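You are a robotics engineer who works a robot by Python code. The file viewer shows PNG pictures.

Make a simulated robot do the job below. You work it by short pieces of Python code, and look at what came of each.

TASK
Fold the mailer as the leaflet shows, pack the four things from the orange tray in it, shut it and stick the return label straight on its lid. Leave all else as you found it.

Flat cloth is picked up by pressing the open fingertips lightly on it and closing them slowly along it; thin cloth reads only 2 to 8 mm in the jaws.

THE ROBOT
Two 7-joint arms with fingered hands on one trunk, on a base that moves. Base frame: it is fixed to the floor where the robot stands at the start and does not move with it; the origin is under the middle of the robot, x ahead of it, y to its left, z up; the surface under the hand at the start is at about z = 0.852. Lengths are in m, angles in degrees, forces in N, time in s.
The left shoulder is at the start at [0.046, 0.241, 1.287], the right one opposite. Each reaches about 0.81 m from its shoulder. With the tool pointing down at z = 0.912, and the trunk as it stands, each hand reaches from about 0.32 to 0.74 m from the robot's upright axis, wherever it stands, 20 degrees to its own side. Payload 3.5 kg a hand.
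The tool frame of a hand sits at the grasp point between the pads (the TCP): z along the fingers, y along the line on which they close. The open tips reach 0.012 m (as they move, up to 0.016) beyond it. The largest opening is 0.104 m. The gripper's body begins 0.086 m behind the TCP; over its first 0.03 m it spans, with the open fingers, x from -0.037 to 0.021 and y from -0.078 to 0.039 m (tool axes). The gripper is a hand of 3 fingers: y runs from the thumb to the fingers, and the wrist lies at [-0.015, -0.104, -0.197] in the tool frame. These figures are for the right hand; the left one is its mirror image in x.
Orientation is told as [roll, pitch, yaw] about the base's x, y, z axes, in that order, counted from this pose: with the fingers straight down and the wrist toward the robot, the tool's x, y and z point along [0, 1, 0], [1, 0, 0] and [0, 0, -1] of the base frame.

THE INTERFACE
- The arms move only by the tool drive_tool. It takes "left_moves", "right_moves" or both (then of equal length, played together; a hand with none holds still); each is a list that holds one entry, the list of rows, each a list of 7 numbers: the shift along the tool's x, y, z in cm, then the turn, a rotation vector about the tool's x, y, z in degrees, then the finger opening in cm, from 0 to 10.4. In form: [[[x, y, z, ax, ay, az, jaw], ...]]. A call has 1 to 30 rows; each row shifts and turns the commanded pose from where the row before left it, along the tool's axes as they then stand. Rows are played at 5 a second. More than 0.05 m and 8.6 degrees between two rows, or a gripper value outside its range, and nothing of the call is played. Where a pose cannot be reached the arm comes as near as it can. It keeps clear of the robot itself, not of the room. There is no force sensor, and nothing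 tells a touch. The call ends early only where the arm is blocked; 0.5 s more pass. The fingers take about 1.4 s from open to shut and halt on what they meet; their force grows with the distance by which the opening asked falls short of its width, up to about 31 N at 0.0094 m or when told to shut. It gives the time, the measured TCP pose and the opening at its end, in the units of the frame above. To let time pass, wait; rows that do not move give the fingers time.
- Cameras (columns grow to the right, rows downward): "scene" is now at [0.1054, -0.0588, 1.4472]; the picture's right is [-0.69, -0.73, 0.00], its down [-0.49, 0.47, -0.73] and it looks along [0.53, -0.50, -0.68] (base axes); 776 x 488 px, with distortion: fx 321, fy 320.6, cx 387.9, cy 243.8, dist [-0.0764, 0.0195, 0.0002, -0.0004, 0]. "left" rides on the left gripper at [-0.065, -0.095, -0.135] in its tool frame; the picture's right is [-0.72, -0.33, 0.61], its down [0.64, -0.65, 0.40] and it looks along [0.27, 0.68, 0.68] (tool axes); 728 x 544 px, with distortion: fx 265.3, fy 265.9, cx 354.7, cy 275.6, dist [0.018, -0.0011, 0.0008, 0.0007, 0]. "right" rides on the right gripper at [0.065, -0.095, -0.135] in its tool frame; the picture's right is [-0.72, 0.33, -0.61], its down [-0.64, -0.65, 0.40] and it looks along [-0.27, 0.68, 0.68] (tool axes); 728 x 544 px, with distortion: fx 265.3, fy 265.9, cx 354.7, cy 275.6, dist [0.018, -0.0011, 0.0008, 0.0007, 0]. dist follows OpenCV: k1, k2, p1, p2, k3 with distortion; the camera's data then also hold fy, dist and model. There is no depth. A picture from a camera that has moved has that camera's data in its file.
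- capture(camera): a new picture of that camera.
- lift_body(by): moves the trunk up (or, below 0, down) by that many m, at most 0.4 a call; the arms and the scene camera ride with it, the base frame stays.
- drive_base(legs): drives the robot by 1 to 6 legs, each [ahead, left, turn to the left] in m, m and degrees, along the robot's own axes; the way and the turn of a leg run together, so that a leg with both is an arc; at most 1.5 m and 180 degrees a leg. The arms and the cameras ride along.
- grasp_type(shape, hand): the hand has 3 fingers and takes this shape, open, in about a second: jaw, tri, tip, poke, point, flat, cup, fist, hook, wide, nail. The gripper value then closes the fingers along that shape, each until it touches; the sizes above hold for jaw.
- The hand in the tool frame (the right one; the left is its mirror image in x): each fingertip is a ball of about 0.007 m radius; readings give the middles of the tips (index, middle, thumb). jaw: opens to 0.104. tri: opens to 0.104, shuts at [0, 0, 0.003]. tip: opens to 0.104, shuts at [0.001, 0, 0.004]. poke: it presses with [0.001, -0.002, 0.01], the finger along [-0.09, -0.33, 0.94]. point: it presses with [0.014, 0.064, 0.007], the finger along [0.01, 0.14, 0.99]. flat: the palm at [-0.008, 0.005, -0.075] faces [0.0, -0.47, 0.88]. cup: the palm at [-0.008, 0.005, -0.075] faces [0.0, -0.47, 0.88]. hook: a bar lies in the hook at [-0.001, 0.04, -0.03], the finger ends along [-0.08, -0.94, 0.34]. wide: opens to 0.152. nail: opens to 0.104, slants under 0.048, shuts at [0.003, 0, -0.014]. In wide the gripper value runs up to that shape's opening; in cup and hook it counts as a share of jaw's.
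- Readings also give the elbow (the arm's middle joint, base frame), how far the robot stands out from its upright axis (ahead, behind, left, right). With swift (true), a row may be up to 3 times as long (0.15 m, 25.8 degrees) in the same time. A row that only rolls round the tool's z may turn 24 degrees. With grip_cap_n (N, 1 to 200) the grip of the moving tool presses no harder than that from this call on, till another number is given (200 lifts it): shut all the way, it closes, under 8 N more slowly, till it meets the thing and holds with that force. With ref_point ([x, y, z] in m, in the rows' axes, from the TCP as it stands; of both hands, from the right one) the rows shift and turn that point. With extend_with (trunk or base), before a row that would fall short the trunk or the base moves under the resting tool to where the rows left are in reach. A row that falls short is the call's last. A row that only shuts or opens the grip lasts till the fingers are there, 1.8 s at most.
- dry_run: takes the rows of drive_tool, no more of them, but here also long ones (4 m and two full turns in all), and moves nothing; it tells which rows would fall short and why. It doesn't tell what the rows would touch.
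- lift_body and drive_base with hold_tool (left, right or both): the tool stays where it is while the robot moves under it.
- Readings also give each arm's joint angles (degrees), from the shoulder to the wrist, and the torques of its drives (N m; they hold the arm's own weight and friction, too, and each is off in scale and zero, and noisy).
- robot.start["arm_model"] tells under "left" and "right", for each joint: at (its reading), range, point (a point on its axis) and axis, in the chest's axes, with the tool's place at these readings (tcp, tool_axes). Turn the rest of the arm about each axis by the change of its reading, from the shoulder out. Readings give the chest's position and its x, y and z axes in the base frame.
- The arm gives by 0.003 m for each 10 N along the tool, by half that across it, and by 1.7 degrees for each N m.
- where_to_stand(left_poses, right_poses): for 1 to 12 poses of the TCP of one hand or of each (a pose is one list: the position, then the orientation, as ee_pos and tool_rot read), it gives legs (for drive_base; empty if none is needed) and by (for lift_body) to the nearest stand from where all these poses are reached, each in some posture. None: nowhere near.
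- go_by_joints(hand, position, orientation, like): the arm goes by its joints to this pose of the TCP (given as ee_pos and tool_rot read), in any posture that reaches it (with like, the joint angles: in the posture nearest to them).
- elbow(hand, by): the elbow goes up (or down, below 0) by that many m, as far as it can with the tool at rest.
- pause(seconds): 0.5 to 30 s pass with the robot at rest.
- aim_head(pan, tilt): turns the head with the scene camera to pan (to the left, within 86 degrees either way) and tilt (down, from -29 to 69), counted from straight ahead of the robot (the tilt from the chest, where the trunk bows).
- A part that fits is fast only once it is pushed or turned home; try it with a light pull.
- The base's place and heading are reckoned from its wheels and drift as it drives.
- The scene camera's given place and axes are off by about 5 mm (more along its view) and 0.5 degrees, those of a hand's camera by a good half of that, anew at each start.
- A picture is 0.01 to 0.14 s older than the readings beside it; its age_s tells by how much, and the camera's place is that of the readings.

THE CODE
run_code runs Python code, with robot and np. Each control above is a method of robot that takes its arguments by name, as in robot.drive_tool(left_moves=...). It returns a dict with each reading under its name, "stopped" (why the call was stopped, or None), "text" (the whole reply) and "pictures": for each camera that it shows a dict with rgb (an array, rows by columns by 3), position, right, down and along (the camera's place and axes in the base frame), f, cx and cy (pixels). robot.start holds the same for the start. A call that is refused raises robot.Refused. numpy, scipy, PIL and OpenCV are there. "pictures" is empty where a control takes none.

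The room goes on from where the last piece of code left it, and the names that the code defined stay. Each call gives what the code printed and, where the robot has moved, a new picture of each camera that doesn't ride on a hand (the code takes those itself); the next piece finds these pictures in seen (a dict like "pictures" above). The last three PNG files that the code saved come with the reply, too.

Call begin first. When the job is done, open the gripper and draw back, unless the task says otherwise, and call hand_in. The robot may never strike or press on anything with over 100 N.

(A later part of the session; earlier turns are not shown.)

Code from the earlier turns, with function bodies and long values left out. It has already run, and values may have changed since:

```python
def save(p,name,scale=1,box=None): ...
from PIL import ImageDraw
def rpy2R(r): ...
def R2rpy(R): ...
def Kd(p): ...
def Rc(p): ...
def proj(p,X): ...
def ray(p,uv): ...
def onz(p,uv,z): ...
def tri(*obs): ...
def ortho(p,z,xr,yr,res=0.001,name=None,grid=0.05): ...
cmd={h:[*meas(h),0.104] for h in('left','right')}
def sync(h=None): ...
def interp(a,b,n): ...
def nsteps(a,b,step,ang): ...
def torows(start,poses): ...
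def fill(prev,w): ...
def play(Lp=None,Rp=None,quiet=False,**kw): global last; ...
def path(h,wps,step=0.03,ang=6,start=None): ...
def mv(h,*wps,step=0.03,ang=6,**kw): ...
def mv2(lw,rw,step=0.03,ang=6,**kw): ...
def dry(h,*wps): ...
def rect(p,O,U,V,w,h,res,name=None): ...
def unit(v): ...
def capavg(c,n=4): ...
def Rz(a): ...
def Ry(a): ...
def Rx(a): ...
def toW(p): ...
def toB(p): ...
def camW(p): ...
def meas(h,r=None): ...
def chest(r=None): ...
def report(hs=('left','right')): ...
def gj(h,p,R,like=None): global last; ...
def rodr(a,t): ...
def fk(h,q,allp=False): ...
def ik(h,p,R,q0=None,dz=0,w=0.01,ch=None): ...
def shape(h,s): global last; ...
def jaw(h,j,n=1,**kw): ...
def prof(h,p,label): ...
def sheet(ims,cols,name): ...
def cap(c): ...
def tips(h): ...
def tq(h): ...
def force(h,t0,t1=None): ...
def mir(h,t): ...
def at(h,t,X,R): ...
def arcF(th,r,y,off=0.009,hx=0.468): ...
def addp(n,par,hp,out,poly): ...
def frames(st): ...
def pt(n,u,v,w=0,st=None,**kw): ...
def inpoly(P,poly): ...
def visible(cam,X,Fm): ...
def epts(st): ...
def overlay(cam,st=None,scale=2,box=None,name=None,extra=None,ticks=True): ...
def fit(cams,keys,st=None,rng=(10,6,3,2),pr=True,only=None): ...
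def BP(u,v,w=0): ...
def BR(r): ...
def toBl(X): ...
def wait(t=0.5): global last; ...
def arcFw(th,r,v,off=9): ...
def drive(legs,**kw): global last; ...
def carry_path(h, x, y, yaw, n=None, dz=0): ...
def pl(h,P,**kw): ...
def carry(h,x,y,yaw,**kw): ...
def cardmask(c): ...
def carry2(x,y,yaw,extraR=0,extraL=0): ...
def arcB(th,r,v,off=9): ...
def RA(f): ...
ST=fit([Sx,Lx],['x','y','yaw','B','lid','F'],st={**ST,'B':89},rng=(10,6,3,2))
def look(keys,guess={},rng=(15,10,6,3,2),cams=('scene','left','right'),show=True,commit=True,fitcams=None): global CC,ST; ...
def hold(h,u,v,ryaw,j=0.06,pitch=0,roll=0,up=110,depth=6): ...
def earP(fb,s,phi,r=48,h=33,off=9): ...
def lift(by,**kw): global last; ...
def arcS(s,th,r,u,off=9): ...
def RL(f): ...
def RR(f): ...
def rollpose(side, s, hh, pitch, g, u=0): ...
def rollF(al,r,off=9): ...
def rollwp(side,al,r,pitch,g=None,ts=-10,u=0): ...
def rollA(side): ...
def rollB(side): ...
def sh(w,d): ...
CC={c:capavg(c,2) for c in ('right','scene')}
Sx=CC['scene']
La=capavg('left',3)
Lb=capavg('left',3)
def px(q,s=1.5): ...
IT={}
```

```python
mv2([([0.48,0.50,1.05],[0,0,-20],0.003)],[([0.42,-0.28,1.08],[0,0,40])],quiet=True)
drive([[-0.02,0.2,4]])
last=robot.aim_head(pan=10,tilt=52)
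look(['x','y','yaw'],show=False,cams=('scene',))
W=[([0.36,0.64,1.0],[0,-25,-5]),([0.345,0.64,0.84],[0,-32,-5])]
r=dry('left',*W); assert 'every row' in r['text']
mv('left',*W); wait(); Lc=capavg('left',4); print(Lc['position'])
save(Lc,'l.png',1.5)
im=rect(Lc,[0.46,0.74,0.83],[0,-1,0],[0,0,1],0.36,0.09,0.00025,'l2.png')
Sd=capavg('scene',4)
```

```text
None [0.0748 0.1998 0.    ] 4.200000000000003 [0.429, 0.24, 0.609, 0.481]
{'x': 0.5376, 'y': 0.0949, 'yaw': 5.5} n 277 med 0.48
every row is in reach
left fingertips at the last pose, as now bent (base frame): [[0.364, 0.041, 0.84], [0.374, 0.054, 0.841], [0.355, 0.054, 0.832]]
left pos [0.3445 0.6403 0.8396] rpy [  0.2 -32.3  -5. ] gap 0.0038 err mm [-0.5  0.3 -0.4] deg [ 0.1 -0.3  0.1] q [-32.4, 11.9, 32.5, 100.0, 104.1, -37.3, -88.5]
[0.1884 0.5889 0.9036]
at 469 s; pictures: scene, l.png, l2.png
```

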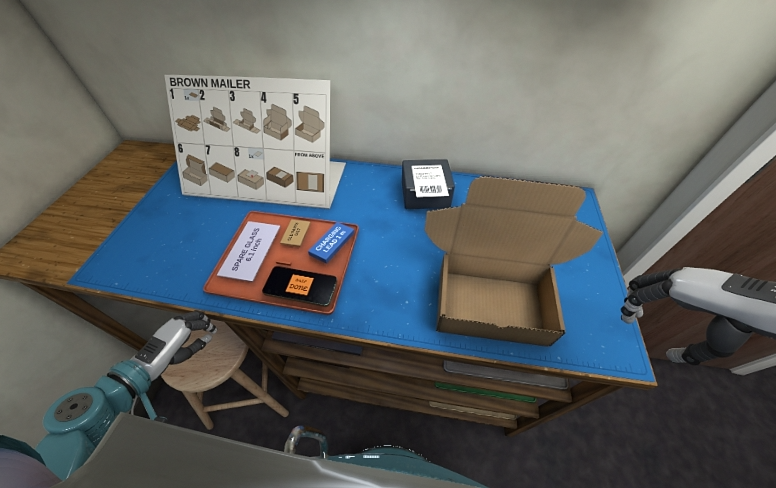

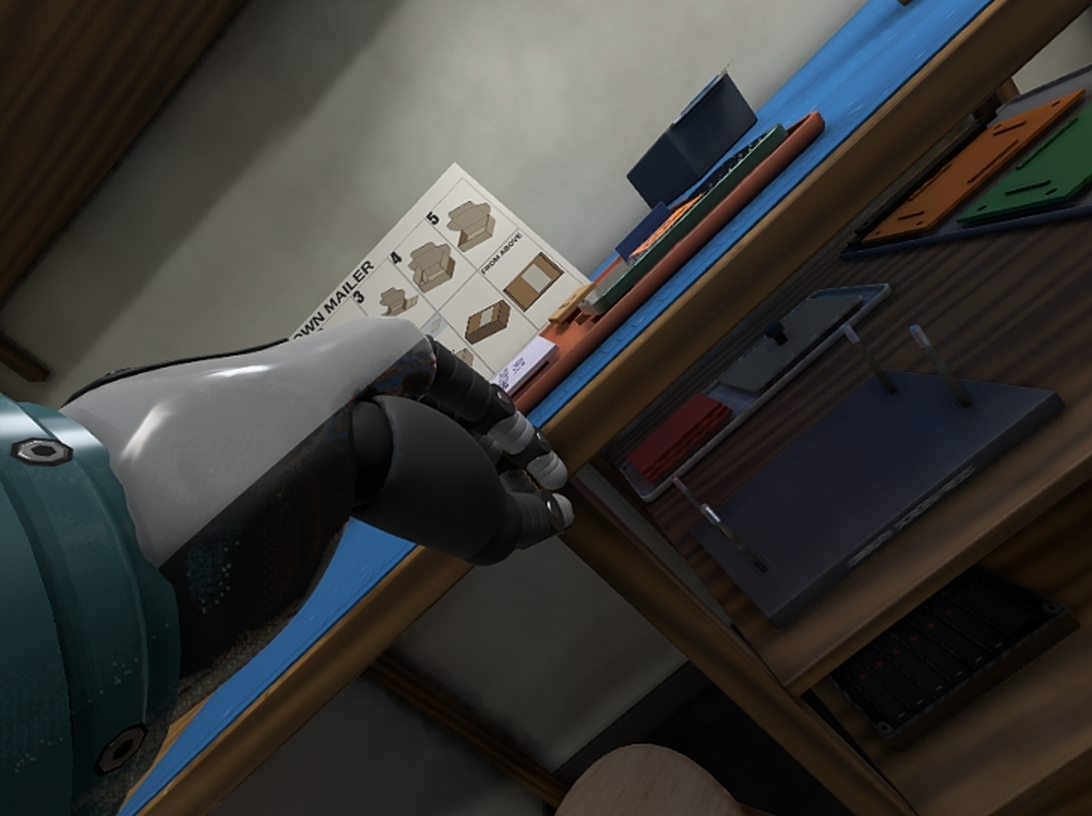

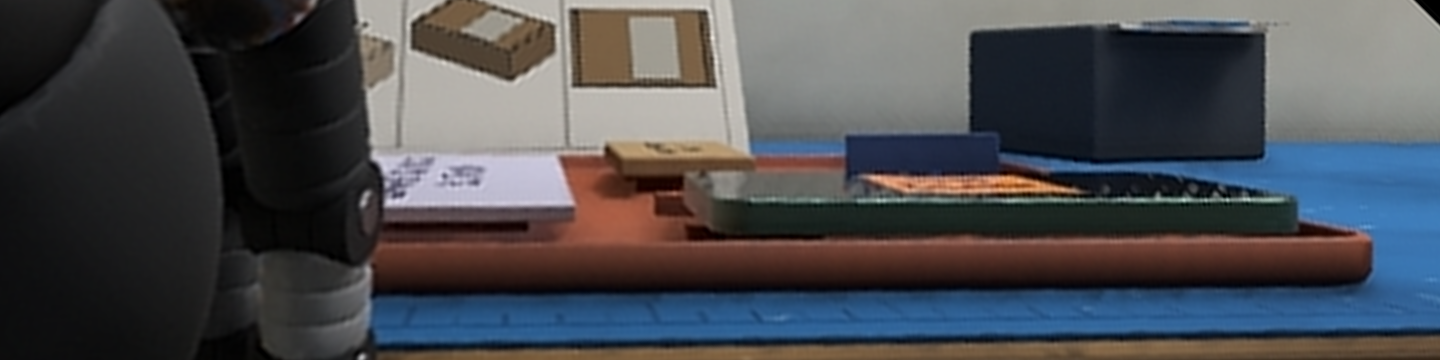

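```python
mv('left',([0.35,0.64,1.0],[0,-25,-5]),([0.52,0.66,0.97],[0,0,-15]),([0.56,0.70,0.95],[0,0,-20]),quiet=True); wait(); Ld=capavg('left',4); report(['left']); print(Ld['position'])
mv('left',([0.57,0.56,0.95],[0,0,-55]),quiet=True); wait(); Le=capavg('left',4); print(Le['position'])
sheet([ortho(c,0.868,(0.41,0.69),(0.40,0.73),0.0004,grid=0.02) for c in (Ld,Le)],2,'o.png')
```

```text
left pos [0.5594 0.6999 0.9506] rpy [  0.3  -0.1 -19.8] gap 0.0038 err mm [-0.6 -0.1  0.6] deg [ 0.2 -0.2  0.2] q [29.1, 50.9, -12.2, 74.3, 69.8, -63.7, -32.1]
[0.4489 0.6724 1.0844]
[0.4623 0.5994 1.0832]
at 475 s; pictures: scene, o.png
```

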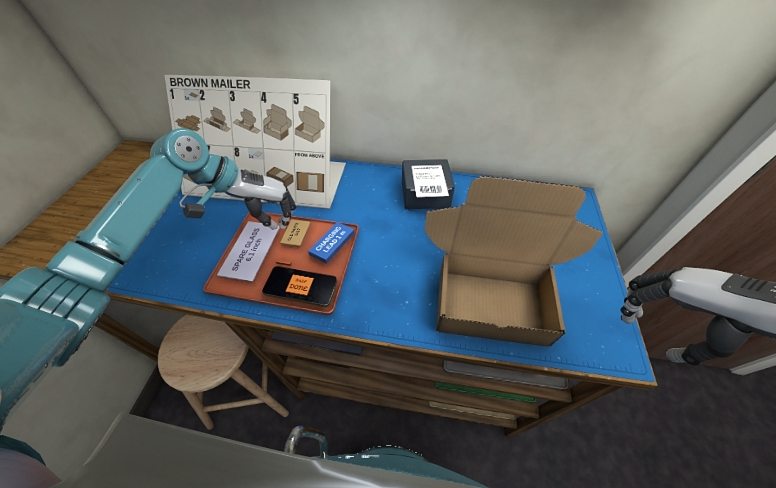

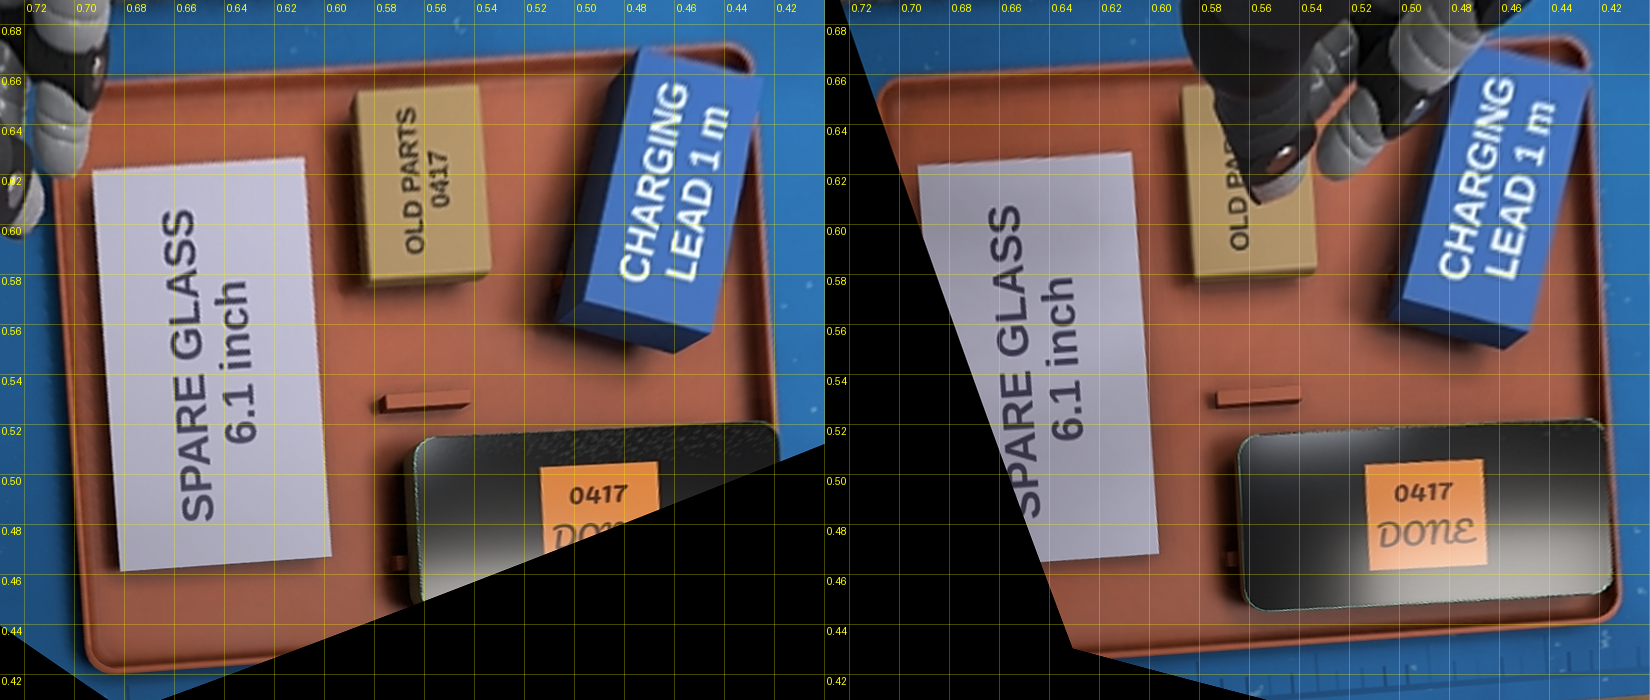

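```python
def orthoX(c,z,xr,yr,res,marks=(),grid=0.01):
    im=ortho(c,z,xr,yr,res,grid=None); d=ImageDraw.Draw(im,'RGBA')
    for x in np.arange(np.ceil(xr[0]/grid)*grid,xr[1],grid):
        r=(xr[1]-x)/res; d.line([(0,r),(im.width,r)],fill=(255,255,0,45)); d.text((2,r),'%.2f'%x,fill=(255,255,0))
    for y in np.arange(np.ceil(yr[0]/grid)*grid,yr[1],grid):
        k=(yr[1]-y)/res; d.line([(k,0),(k,im.height)],fill=(255,255,0,45)); d.text((k+2,2),'%.2f'%y,fill=(255,255,0))
    for m in marks:
        k=(yr[1]-m[1])/res;r=(xr[1]-m[0])/res;a=0.007/res; d.ellipse([k-a,r-a,k+a,r+a],outline=(0,255,0,255))
    return im
mv('left',([0.489,0.496,0.93],[0,0,3.3],0.082)); wait(); Lf=capavg('left',3); save(Lf,'l.png',1.5)
orthoX(Lf,0.872,(0.42,0.58),(0.40,0.60),0.0002,tips('left')).save('o.png'); print(tips('left'))
```

```text
left pos [0.4883 0.4964 0.9295] rpy [ 0.  -0.5  3.5] gap 0.0798 err mm [-0.7  0.4 -0.5] deg [ 0.  -0.5  0.2] q [8.6, 35.4, -17.2, 121.3, 18.6, -78.1, 30.8]
[[0.5373 0.4937 0.9262]
 [0.5361 0.5108 0.9262]
 [0.4395 0.4937 0.9262]]
at 478 s; pictures: scene, l.png, o.png
```

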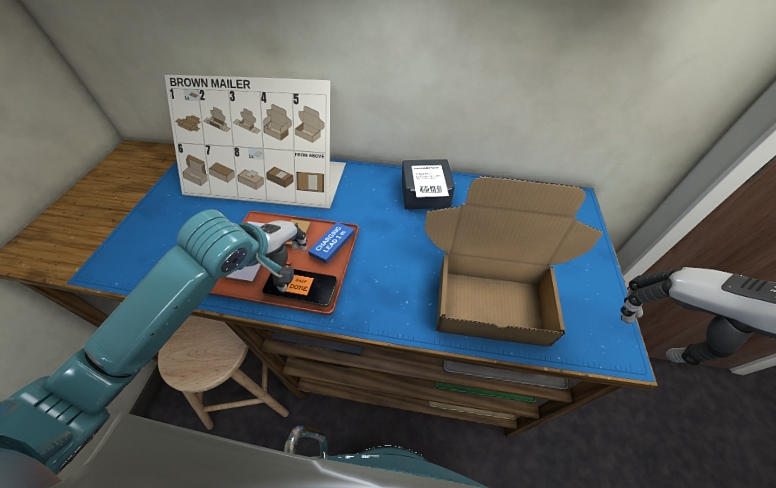

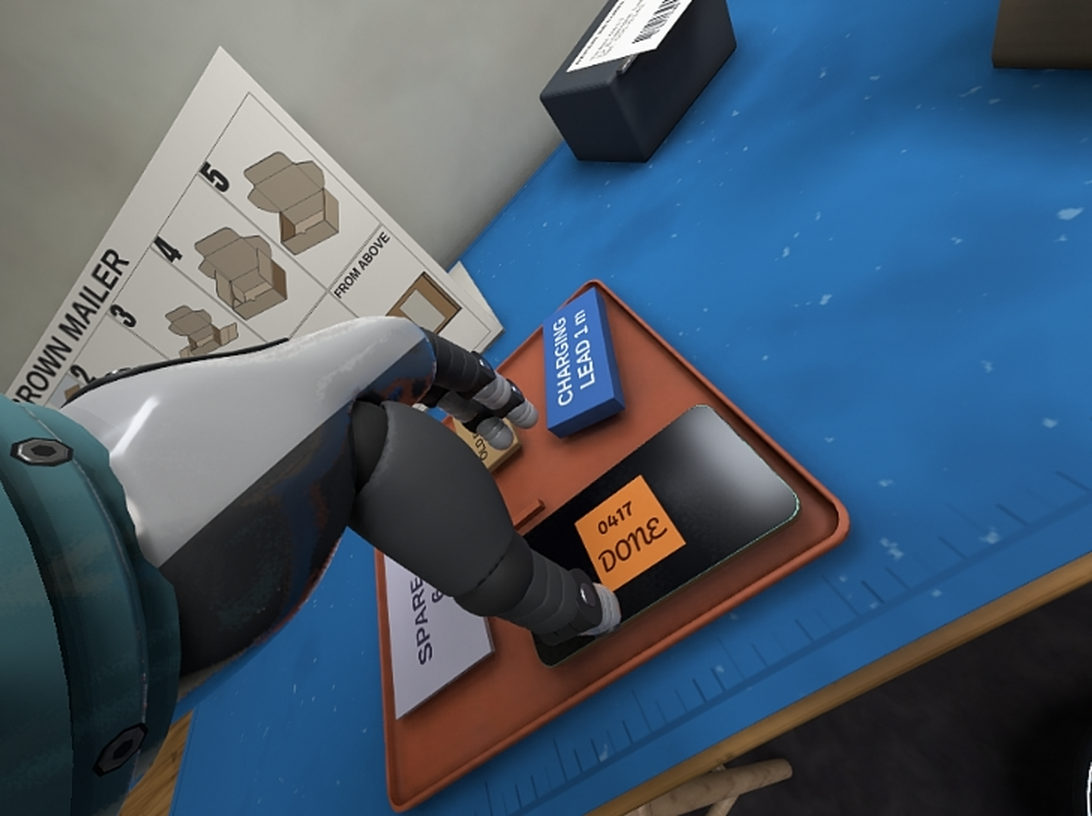

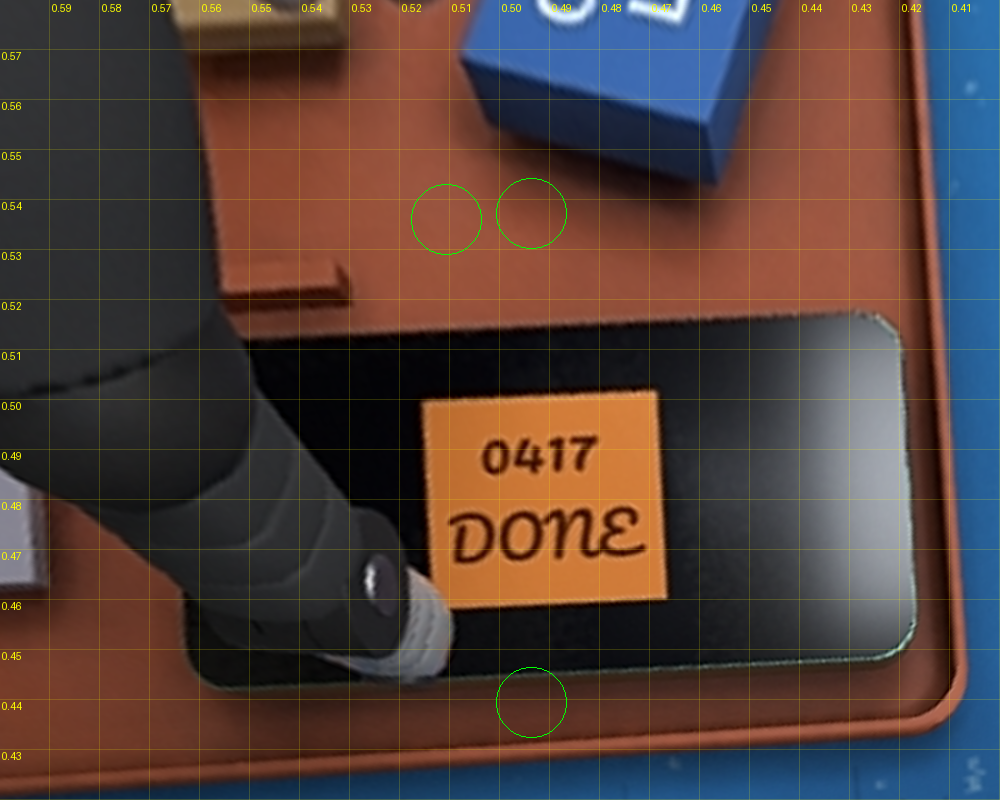

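```python
Rg=[0,0,2.6]
mv('left',([0.4855,0.490,0.90],Rg,0.082),quiet=True); wait(); t0=tq('left')
mv('left',([0.4855,0.490,0.879],Rg),step=0.006,quiet=True); wait(); print(tips('left'),force('left',t0))
mv('left',([0.4880,0.490,0.879],Rg,0.076),step=0.001,quiet=True); wait(); print(tips('left'),force('left',t0))
mv('left',([0.4870,0.490,0.873],Rg,0.076),step=0.002,quiet=True); wait(); print(tips('left'),force('left',t0))
Lf=capavg('left',2); save(Lf,'l.png',3,(280,200,560,480))
```

```text
[[0.5334 0.4872 0.8747]
 [0.5324 0.5043 0.8747]
 [0.4356 0.4881 0.8753]] [-0.6944 -0.1993  0.8439]
[[0.5314 0.4871 0.8746]
 [0.531  0.5047 0.8747]
 [0.4397 0.4891 0.8761]] [-0.2715 -0.1855  0.3109]
[[0.5318 0.488  0.8692]
 [0.5314 0.5056 0.8693]
 [0.4407 0.4905 0.8714]] [-1.2672 -0.0174  4.2012]
at 484 s; pictures: scene, l.png
```

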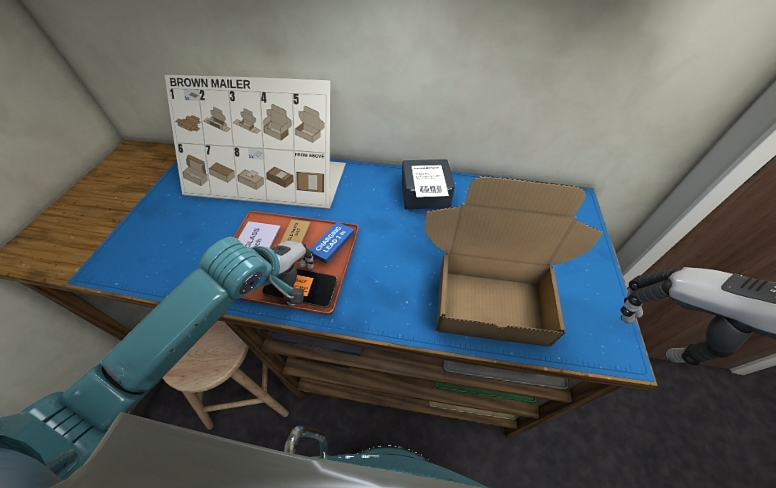

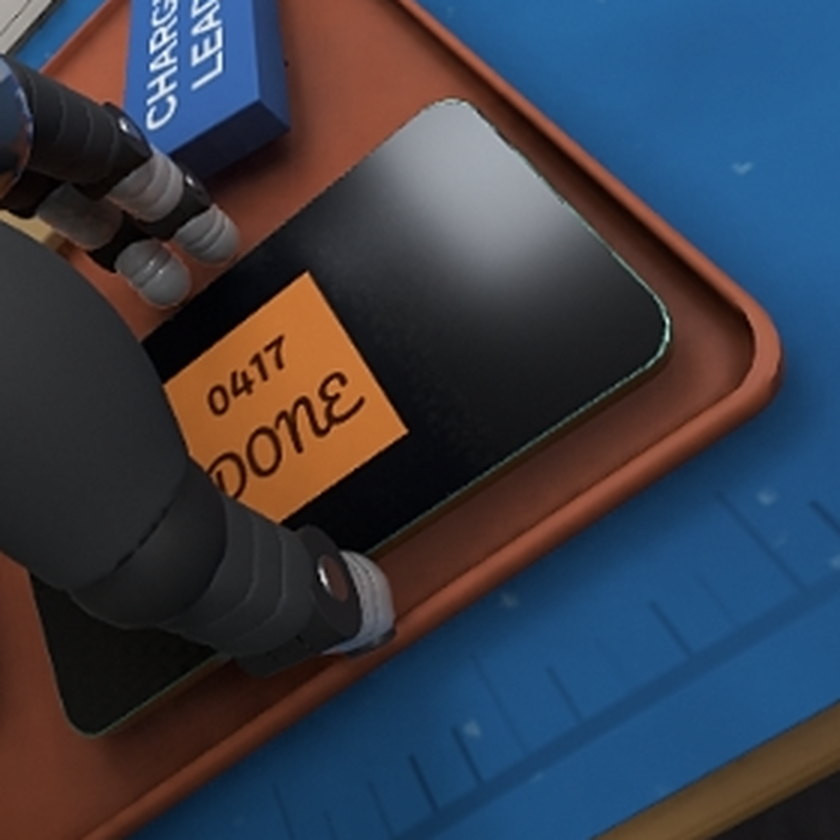

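```python
mv('left',([0.4890,0.490,0.8725],Rg,0.076),step=0.002,quiet=True)
jaw('left',0.04,grip_cap_n=18,quiet=True); wait(); print(tips('left'),last['left_finger_gap'],force('left',t0))
mv('left',([0.4890,0.490,0.90],),step=0.006,quiet=True); wait(); print(tips('left'),last['left_finger_gap'],force('left',t0))
Lf=capavg('left',2); save(Lf,'l.png',3,(280,200,560,480))
P,_=meas('left'); orthoX(Lf,P[2]-0.0005,(0.42,0.58),(0.40,0.60),0.0002,tips('left')).save('o.png')
```

```text
[[0.5201 0.4857 0.8699]
 [0.5193 0.5022 0.8707]
 [0.4405 0.4884 0.8718]] 0.063 [-4.3731 -0.058   5.3027]
[[0.5168 0.4866 0.8958]
 [0.5166 0.503  0.8955]
 [0.4615 0.4899 0.8957]] 0.0391 [-1.8263 -0.2659  2.3147]
at 489 s; pictures: scene, l.png, o.png
```

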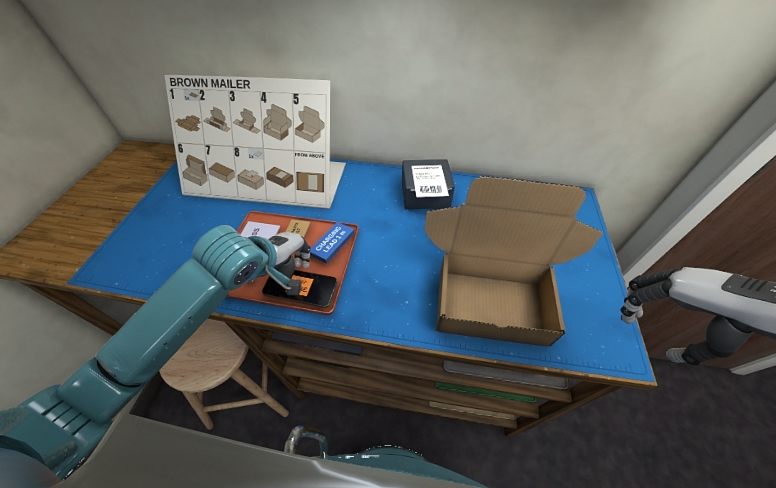

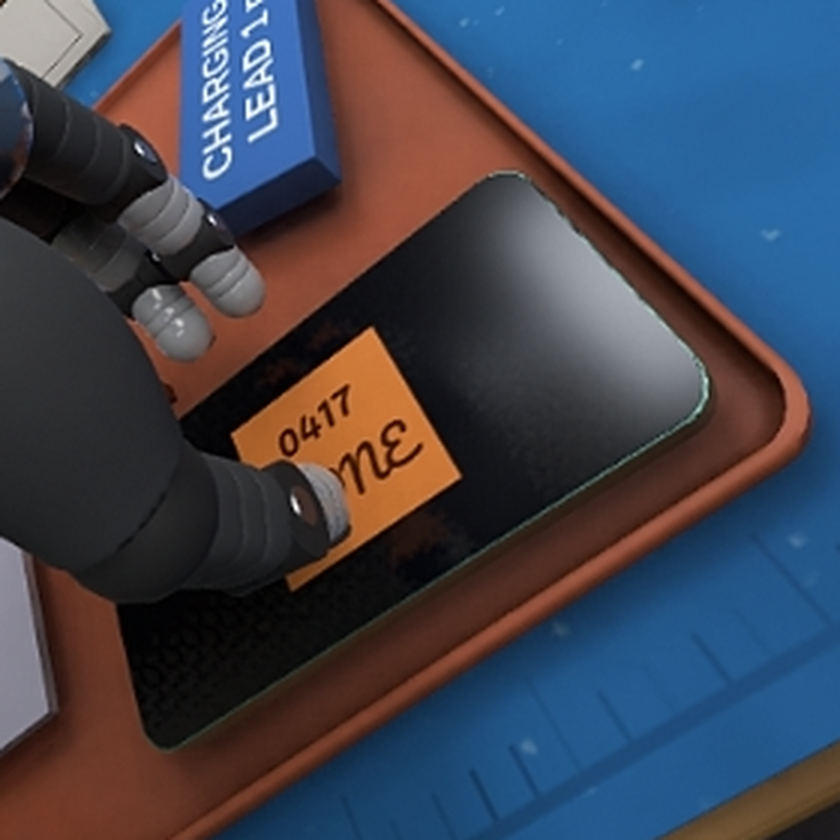

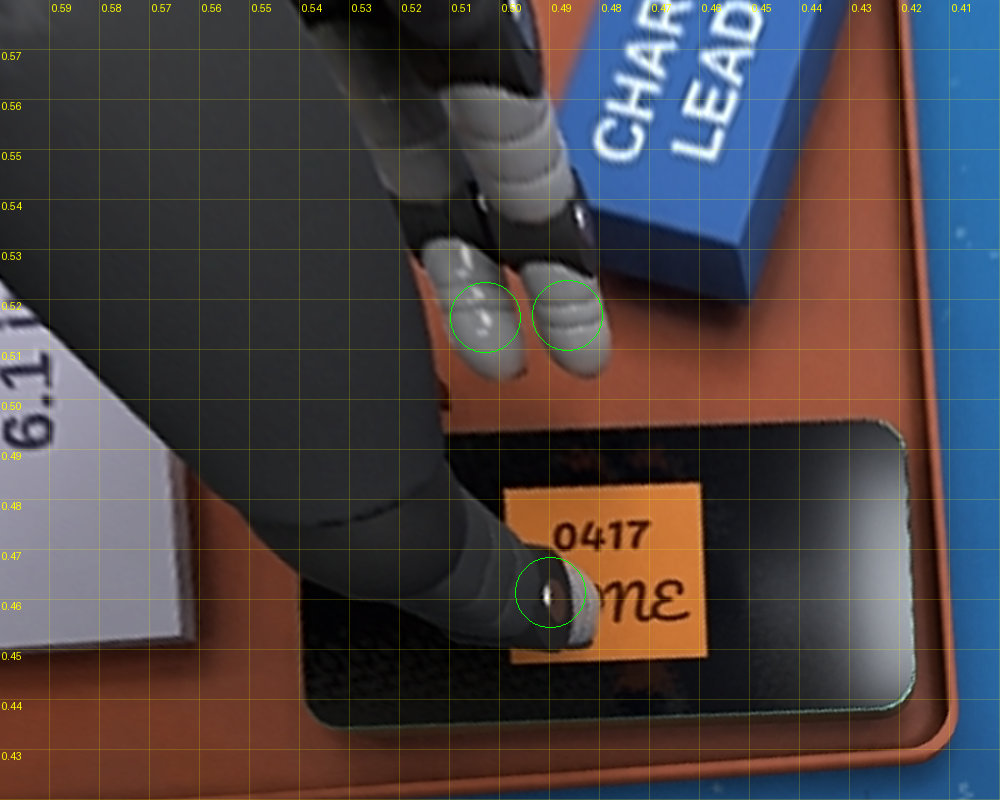

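```python
def touch(h,z0,z1,dz=0.001,F=2.5):
    p=cmd[h][0].copy(); mv(h,([p[0],p[1],z0],),step=0.004,quiet=True); wait(); t0=np.mean([tq(h)]+[(wait(),tq(h))[1]],0)
    z=z0
    while z>z1:
        z-=dz; mv(h,([p[0],p[1],z],),quiet=True); f=force(h,t0); print(round(z,4),meas(h)[0][2].round(4),tips(h)[:,2],f.round(1))
        if f[2]>F: return z
mv('left',([0.480,0.490,0.895],),quiet=True)
touch('left',0.888,0.876)
Lf=capavg('left',2)
orthoX(Lf,0.871,(0.42,0.58),(0.40,0.60),0.0002,tips('left')).save('o.png')
mv('left',([0.480,0.490,0.895],),quiet=True)
```

```text
0.887 0.8863 [0.8823 0.882  0.8822] [-0.8  0.3  1.1]
0.886 0.8848 [0.8808 0.8805 0.8807] [-1.   0.5  1.6]
0.885 0.8843 [0.8803 0.88   0.8802] [-0.6  0.4  1.2]
0.884 0.8833 [0.8793 0.879  0.8792] [0.7 0.2 0.7]
0.883 0.8833 [0.8794 0.879  0.8792] [ 0.9 -0.7  1.5]
0.882 0.8842 [0.8801 0.8799 0.8812] [ 0.5 -1.5  3.5]
at 495 s; pictures: scene, o.png
```

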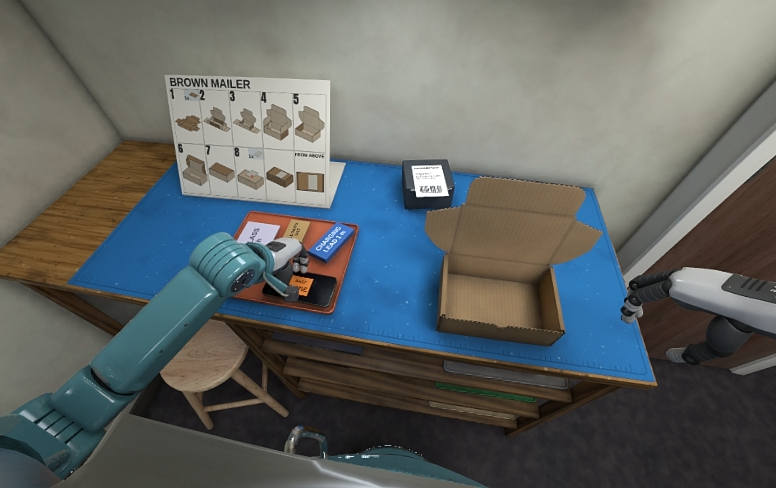

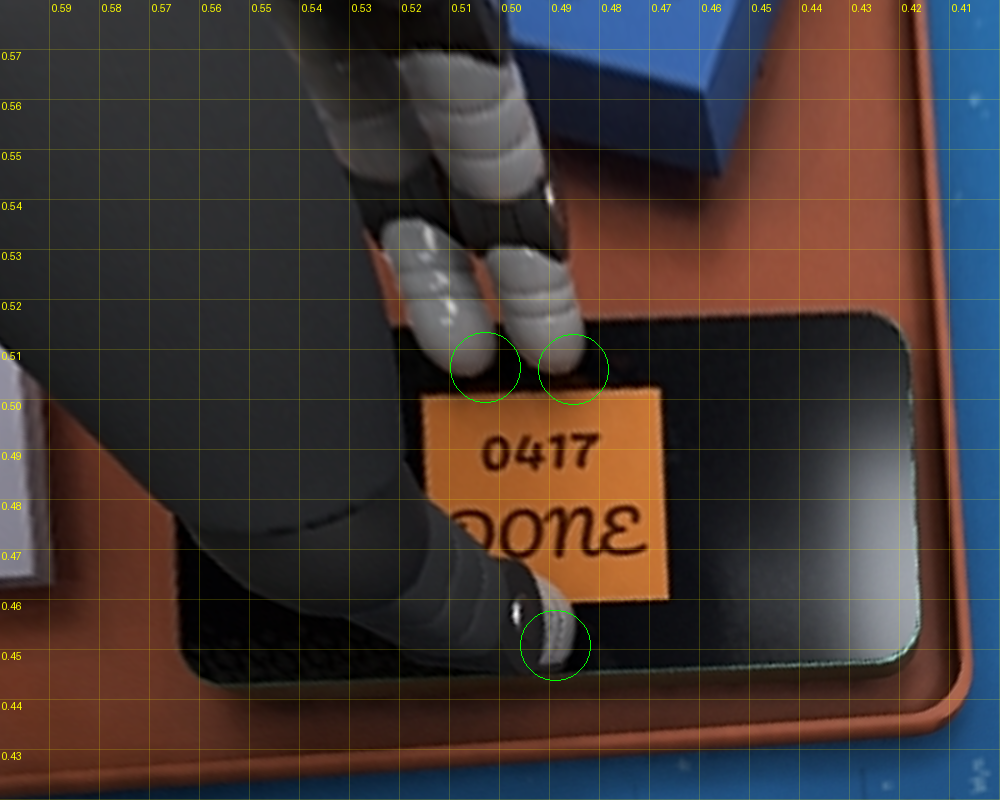

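```python
mv('left',([0.4872,0.490,0.895],Rg,0.086),quiet=True); wait(); t0=tq('left')
mv('left',([0.4872,0.490,0.8775],),step=0.005,quiet=True); wait(); print(tips('left'),force('left',t0))
mv('left',([0.4915,0.490,0.875],Rg,0.082),([0.4945,0.490,0.8735],Rg,0.078),step=0.0012,quiet=True); wait(); print(tips('left'),force('left',t0))
mv('left',([0.4935,0.490,0.8695],),step=0.0015,quiet=True); wait(); print(tips('left'),force('left',t0))
Lf=capavg('left',2)
orthoX(Lf,0.871,(0.42,0.58),(0.40,0.60),0.0002,tips('left')).save('o.png')
```

```text
[[0.5367 0.4873 0.8728]
 [0.5354 0.5042 0.8733]
 [0.4351 0.4878 0.8742]] [-0.5866  0.1477  0.5191]
[[0.5403 0.4883 0.8677]
 [0.5397 0.5051 0.8669]
 [0.4468 0.4892 0.8688]] [-0.7017  0.6755  0.59  ]
[[0.5391 0.4869 0.8645]
 [0.5385 0.5037 0.8637]
 [0.4456 0.4879 0.8656]] [-0.429   0.0558  0.1064]
at 502 s; pictures: scene, o.png
```

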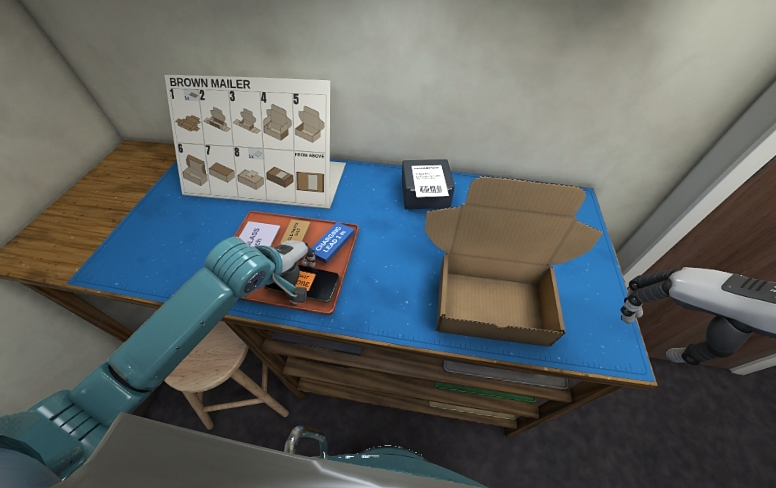

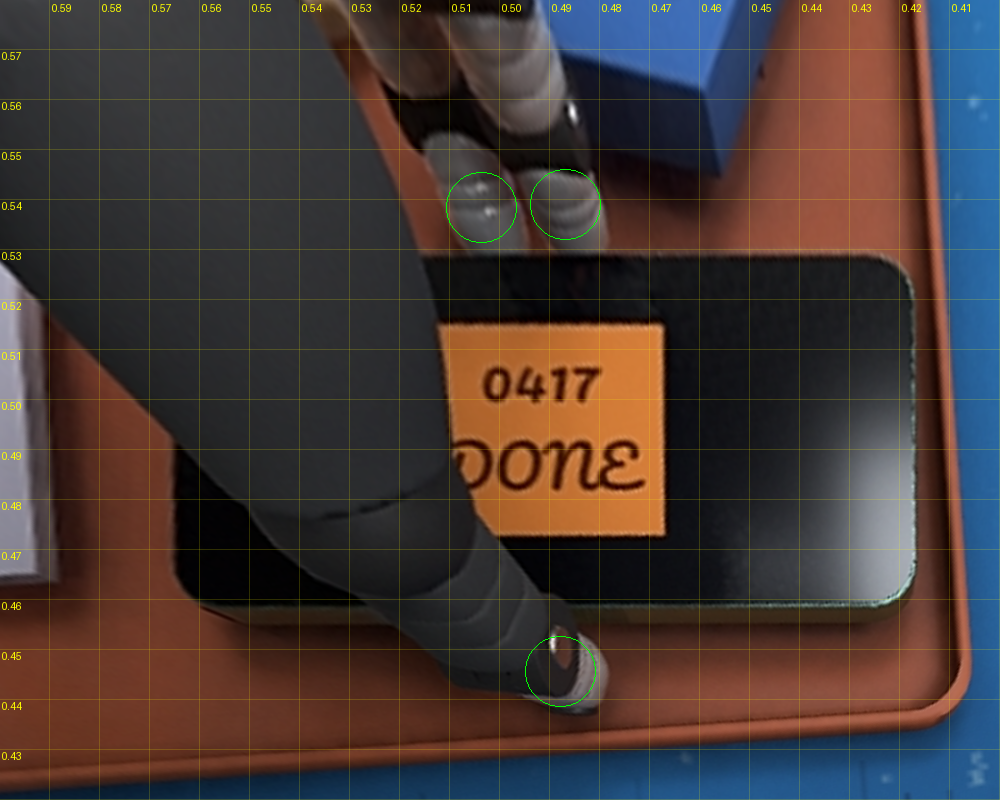

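```python
mv('left',([0.4945,0.490,0.8705],[0,0,0.5]),step=0.002,quiet=True)
jaw('left',0.045,grip_cap_n=20,quiet=True); wait(); print(tips('left'),last['left_finger_gap'],force('left',t0))
mv('left',([0.4945,0.490,0.878],),step=0.002,quiet=True); wait(); print(tips('left'),last['left_finger_gap'],force('left',t0))
if last['left_finger_gap']>0.06:
    mv('left',([0.4945,0.490,0.90],),step=0.005,quiet=True); wait(); print(tips('left'),last['left_finger_gap'],force('left',t0))
Lf=capavg('left',2); save(Lf,'l.png',3,(280,200,560,480))
```

```text
[[0.5326 0.4873 0.8656]
 [0.5324 0.5033 0.8658]
 [0.454  0.4906 0.8662]] 0.0642 [-0.6326  0.0671 -0.3526]
[[0.5322 0.4873 0.8727]
 [0.5319 0.5033 0.8729]
 [0.4536 0.4906 0.8733]] 0.0642 [-0.9438  0.3304 -0.6108]
[[0.5326 0.4855 0.8946]
 [0.5329 0.5035 0.8952]
 [0.4537 0.4907 0.8961]] 0.0624 [-0.8991  0.0082 -0.9724]
at 508 s; pictures: scene, l.png
```

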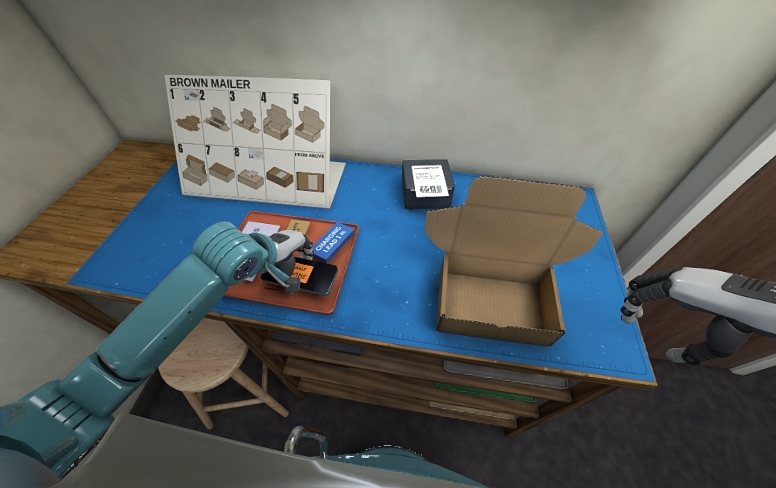

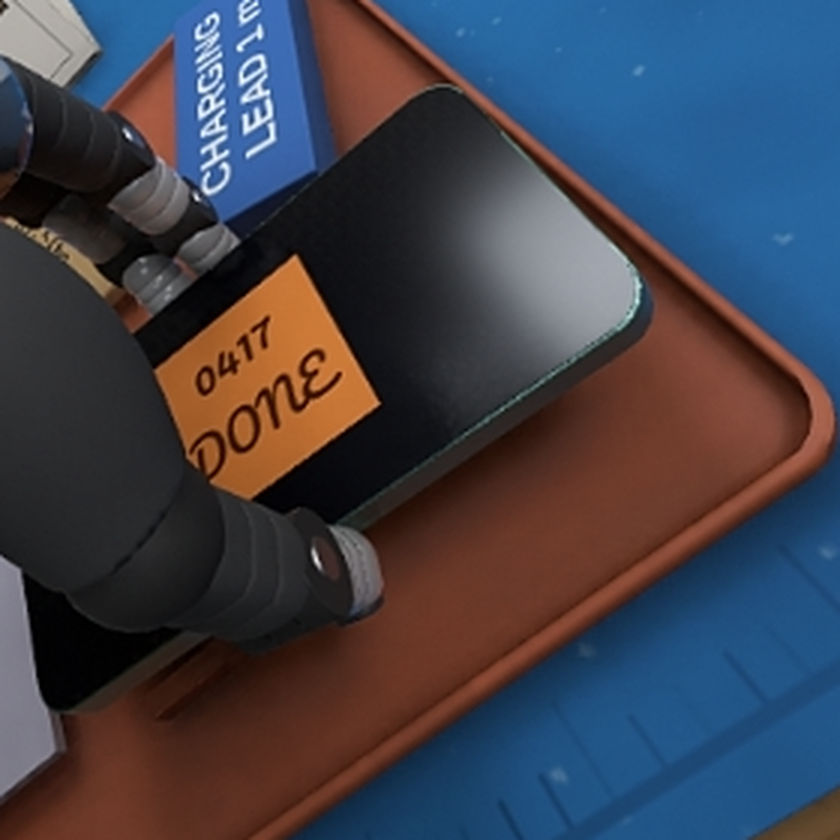

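```python
Rb=BR([0,0,0])
W=[([0.4945,0.490,0.965],),(BP(-20,200,110),Rb),(BP(-8,-2,105),Rb)]
r=dry('left',*W,(BP(4,-2,14),Rb)); assert 'every row' in r['text']
mv('left',*W,step=0.02); wait()
look(['x','y','yaw'],cams=('scene','left'),rng=(8,5,3,2))
fit([CC['left']],['x','y','yaw'],rng=(6,3,2)); print(last['left_finger_gap'])
```

```text
every row is in reach
left fingertips at the last pose, as now bent (base frame): [[0.3, -0.543, 0.863], [0.307, -0.527, 0.863], [0.23, -0.506, 0.864]]
left pos [0.5317 0.0923 0.956 ] rpy [0.1 0.  5.6] gap 0.063 err mm [ 1.9  0.2 -4. ] deg [0.1 0.  0.1] q [54.0, -15.1, -73.8, 73.4, 8.4, -92.5, 75.5]
{'x': 0.535, 'y': 0.0953, 'yaw': 4.9} n 363 med 0.52
{'x': 0.5348, 'y': 0.0951, 'yaw': 5.0} n 139 med 0.43
0.063
at 514 s; pictures: scene, scene.png, left.png
```

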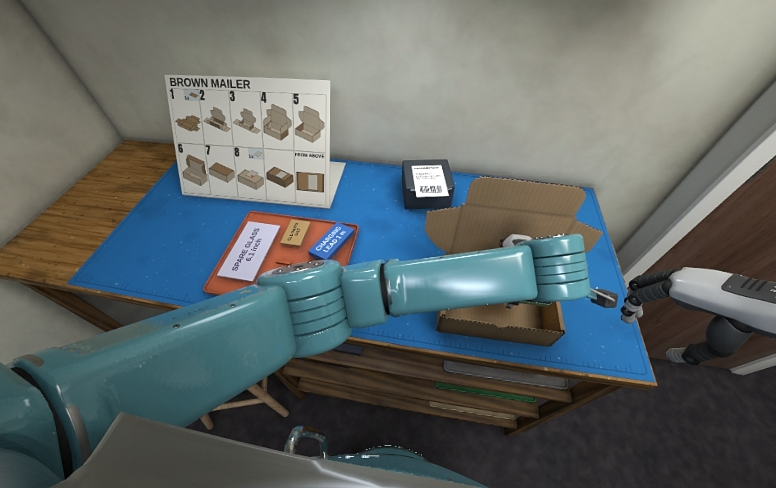

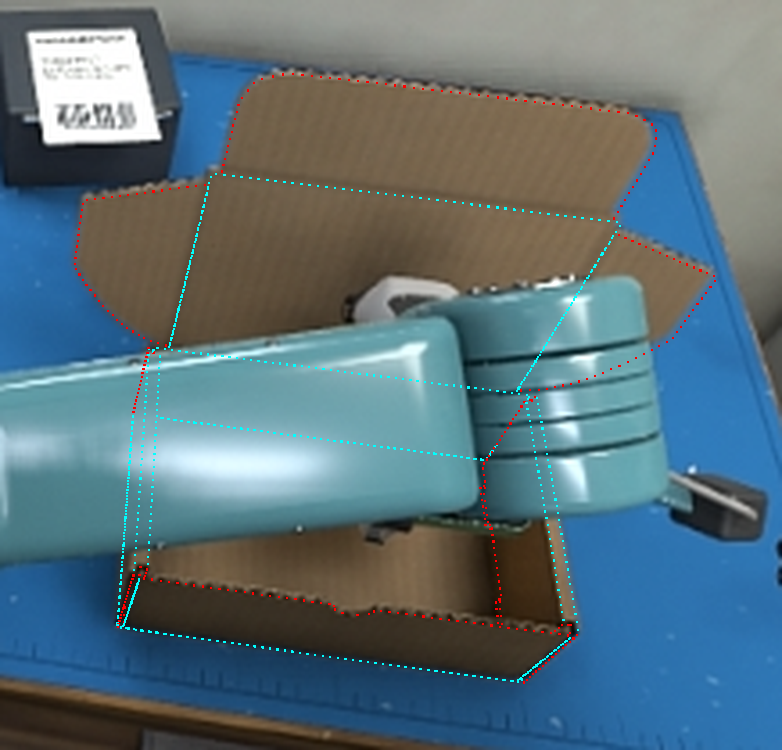

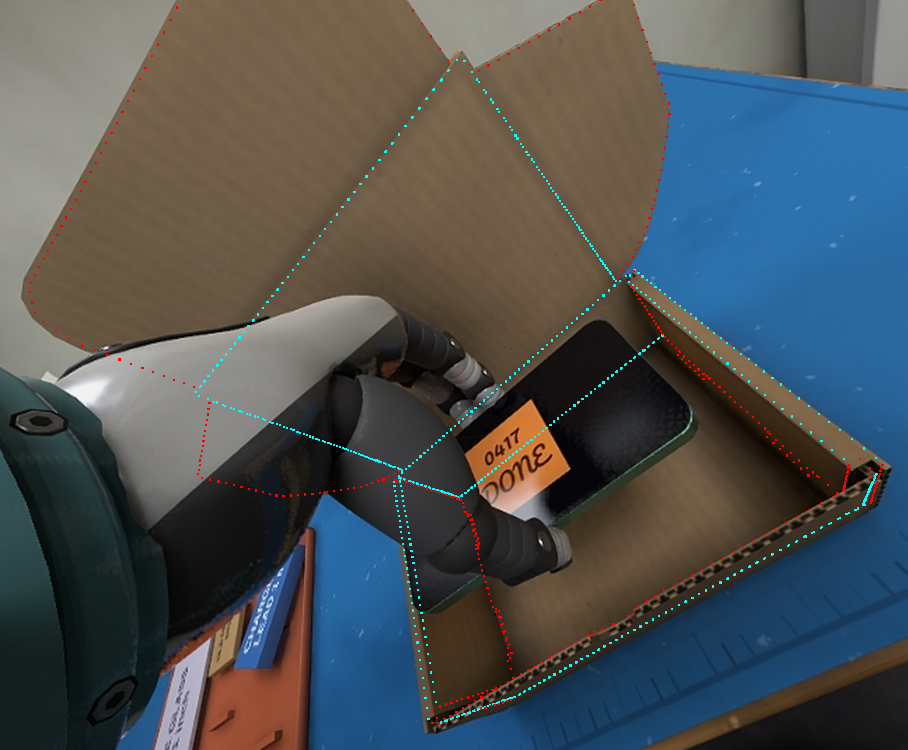

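```python
Rb=BR([0,0,0])
mv('left',(BP(5,-2,60),Rb),(BP(6,-2,24),Rb),step=0.012); wait()
touch('left',0.873,0.864,dz=0.0015,F=2.5)
jaw('left',0.073,quiet=True); wait(); print(toBl(tips('left')))
mv('left',(BP(5,-2,30),),(BP(0,-2,110),),step=0.012,quiet=True); wait()
look(['x','y','yaw'],cams=('left',),rng=(6,3,2))
```

```text
left pos [0.5418 0.0943 0.8752] rpy [0.3 0.  5.1] gap 0.063 err mm [ 0.7  0.5 -3.8] deg [0.3 0.  0.2] q [55.3, -15.7, -86.4, 59.2, 13.8, -77.1, 83.7]
0.8715 0.8685 [0.8636 0.8648 0.8657] [-0.5  0.5  0.4]
0.87 0.866 [0.8611 0.8623 0.8632] [ 1.3 -0.4 -0.4]
0.8685 0.8673 [0.8625 0.8637 0.8639] [-0.4  0.2  4. ]
[[ 45.8989  -7.7115   7.4839]
 [ 47.7411   9.3904   8.2834]
 [-40.8295  -1.9947   9.1613]]
{'x': 0.5359, 'y': 0.0919, 'yaw': 6.2} n 147 med 0.5
at 525 s; pictures: scene, left.png
```

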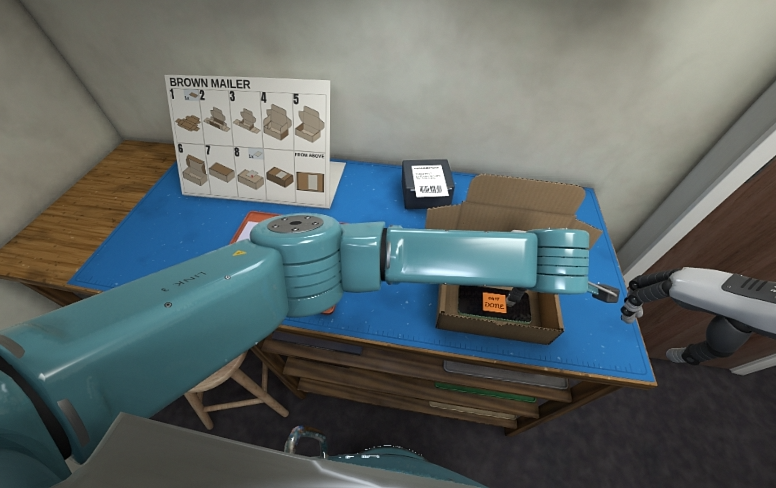

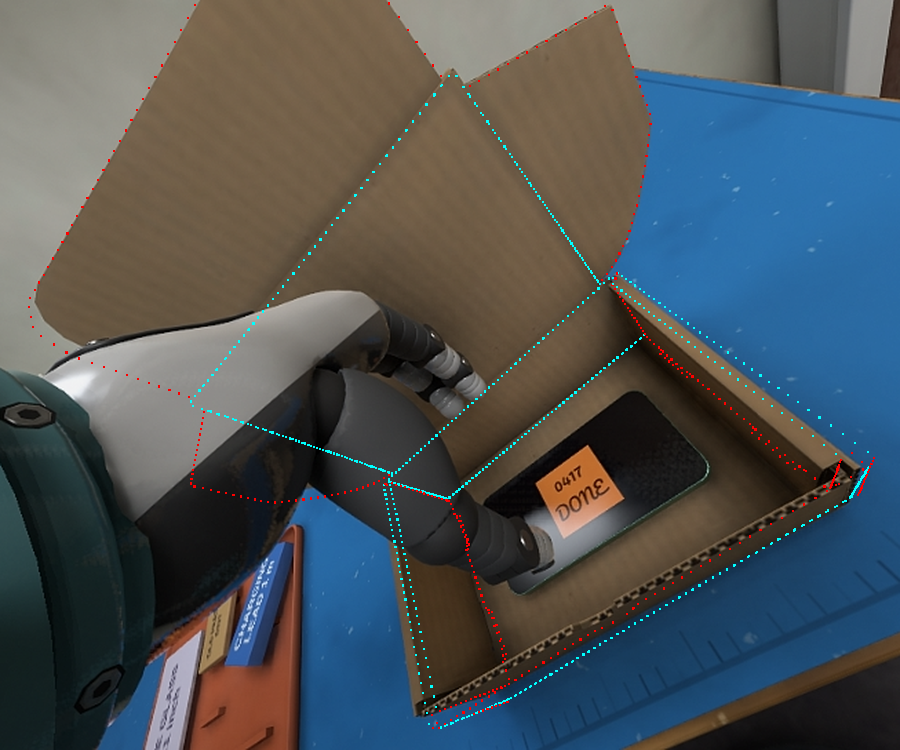

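```python
BODY=['base','F','B','oL','sL','iL','oR','sR','iR']
mv('left',(BP(-30,120,125),),([0.52,0.42,0.99],[0,0,-35]),([0.548,0.643,0.94],[0,0,-85.8],0.10),step=0.03); wait()
Lf=capavg('left',3); Sx=capavg('scene',3); save(Lf,'l.png',1.5)
ST=fit([Sx],['x','y','yaw','lid'],st={**ST,'x':0.5355,'y':0.095,'yaw':5.2},rng=(6,3,2))
orthoX(Lf,0.868,(0.44,0.67),(0.52,0.73),0.00025,tips('left')).save('o.png'); print(tips('left'))
```

```text
left pos [0.5463 0.6416 0.9385] rpy [  0.2  -0.1 -85.8] gap 0.0983 err mm [-1.7 -1.4 -1.5] deg [-0.1 -0.2  0. ] q [71.0, 46.4, -79.8, 38.5, 122.3, -82.1, -106.4]
{'x': 0.5414, 'y': 0.0955, 'yaw': 4.8, 'lid': -2.5} n 277 med 0.42
[[0.5449 0.5857 0.9344]
 [0.5621 0.5859 0.9343]
 [0.5423 0.6996 0.9359]]
at 531 s; pictures: scene, l.png, o.png
```

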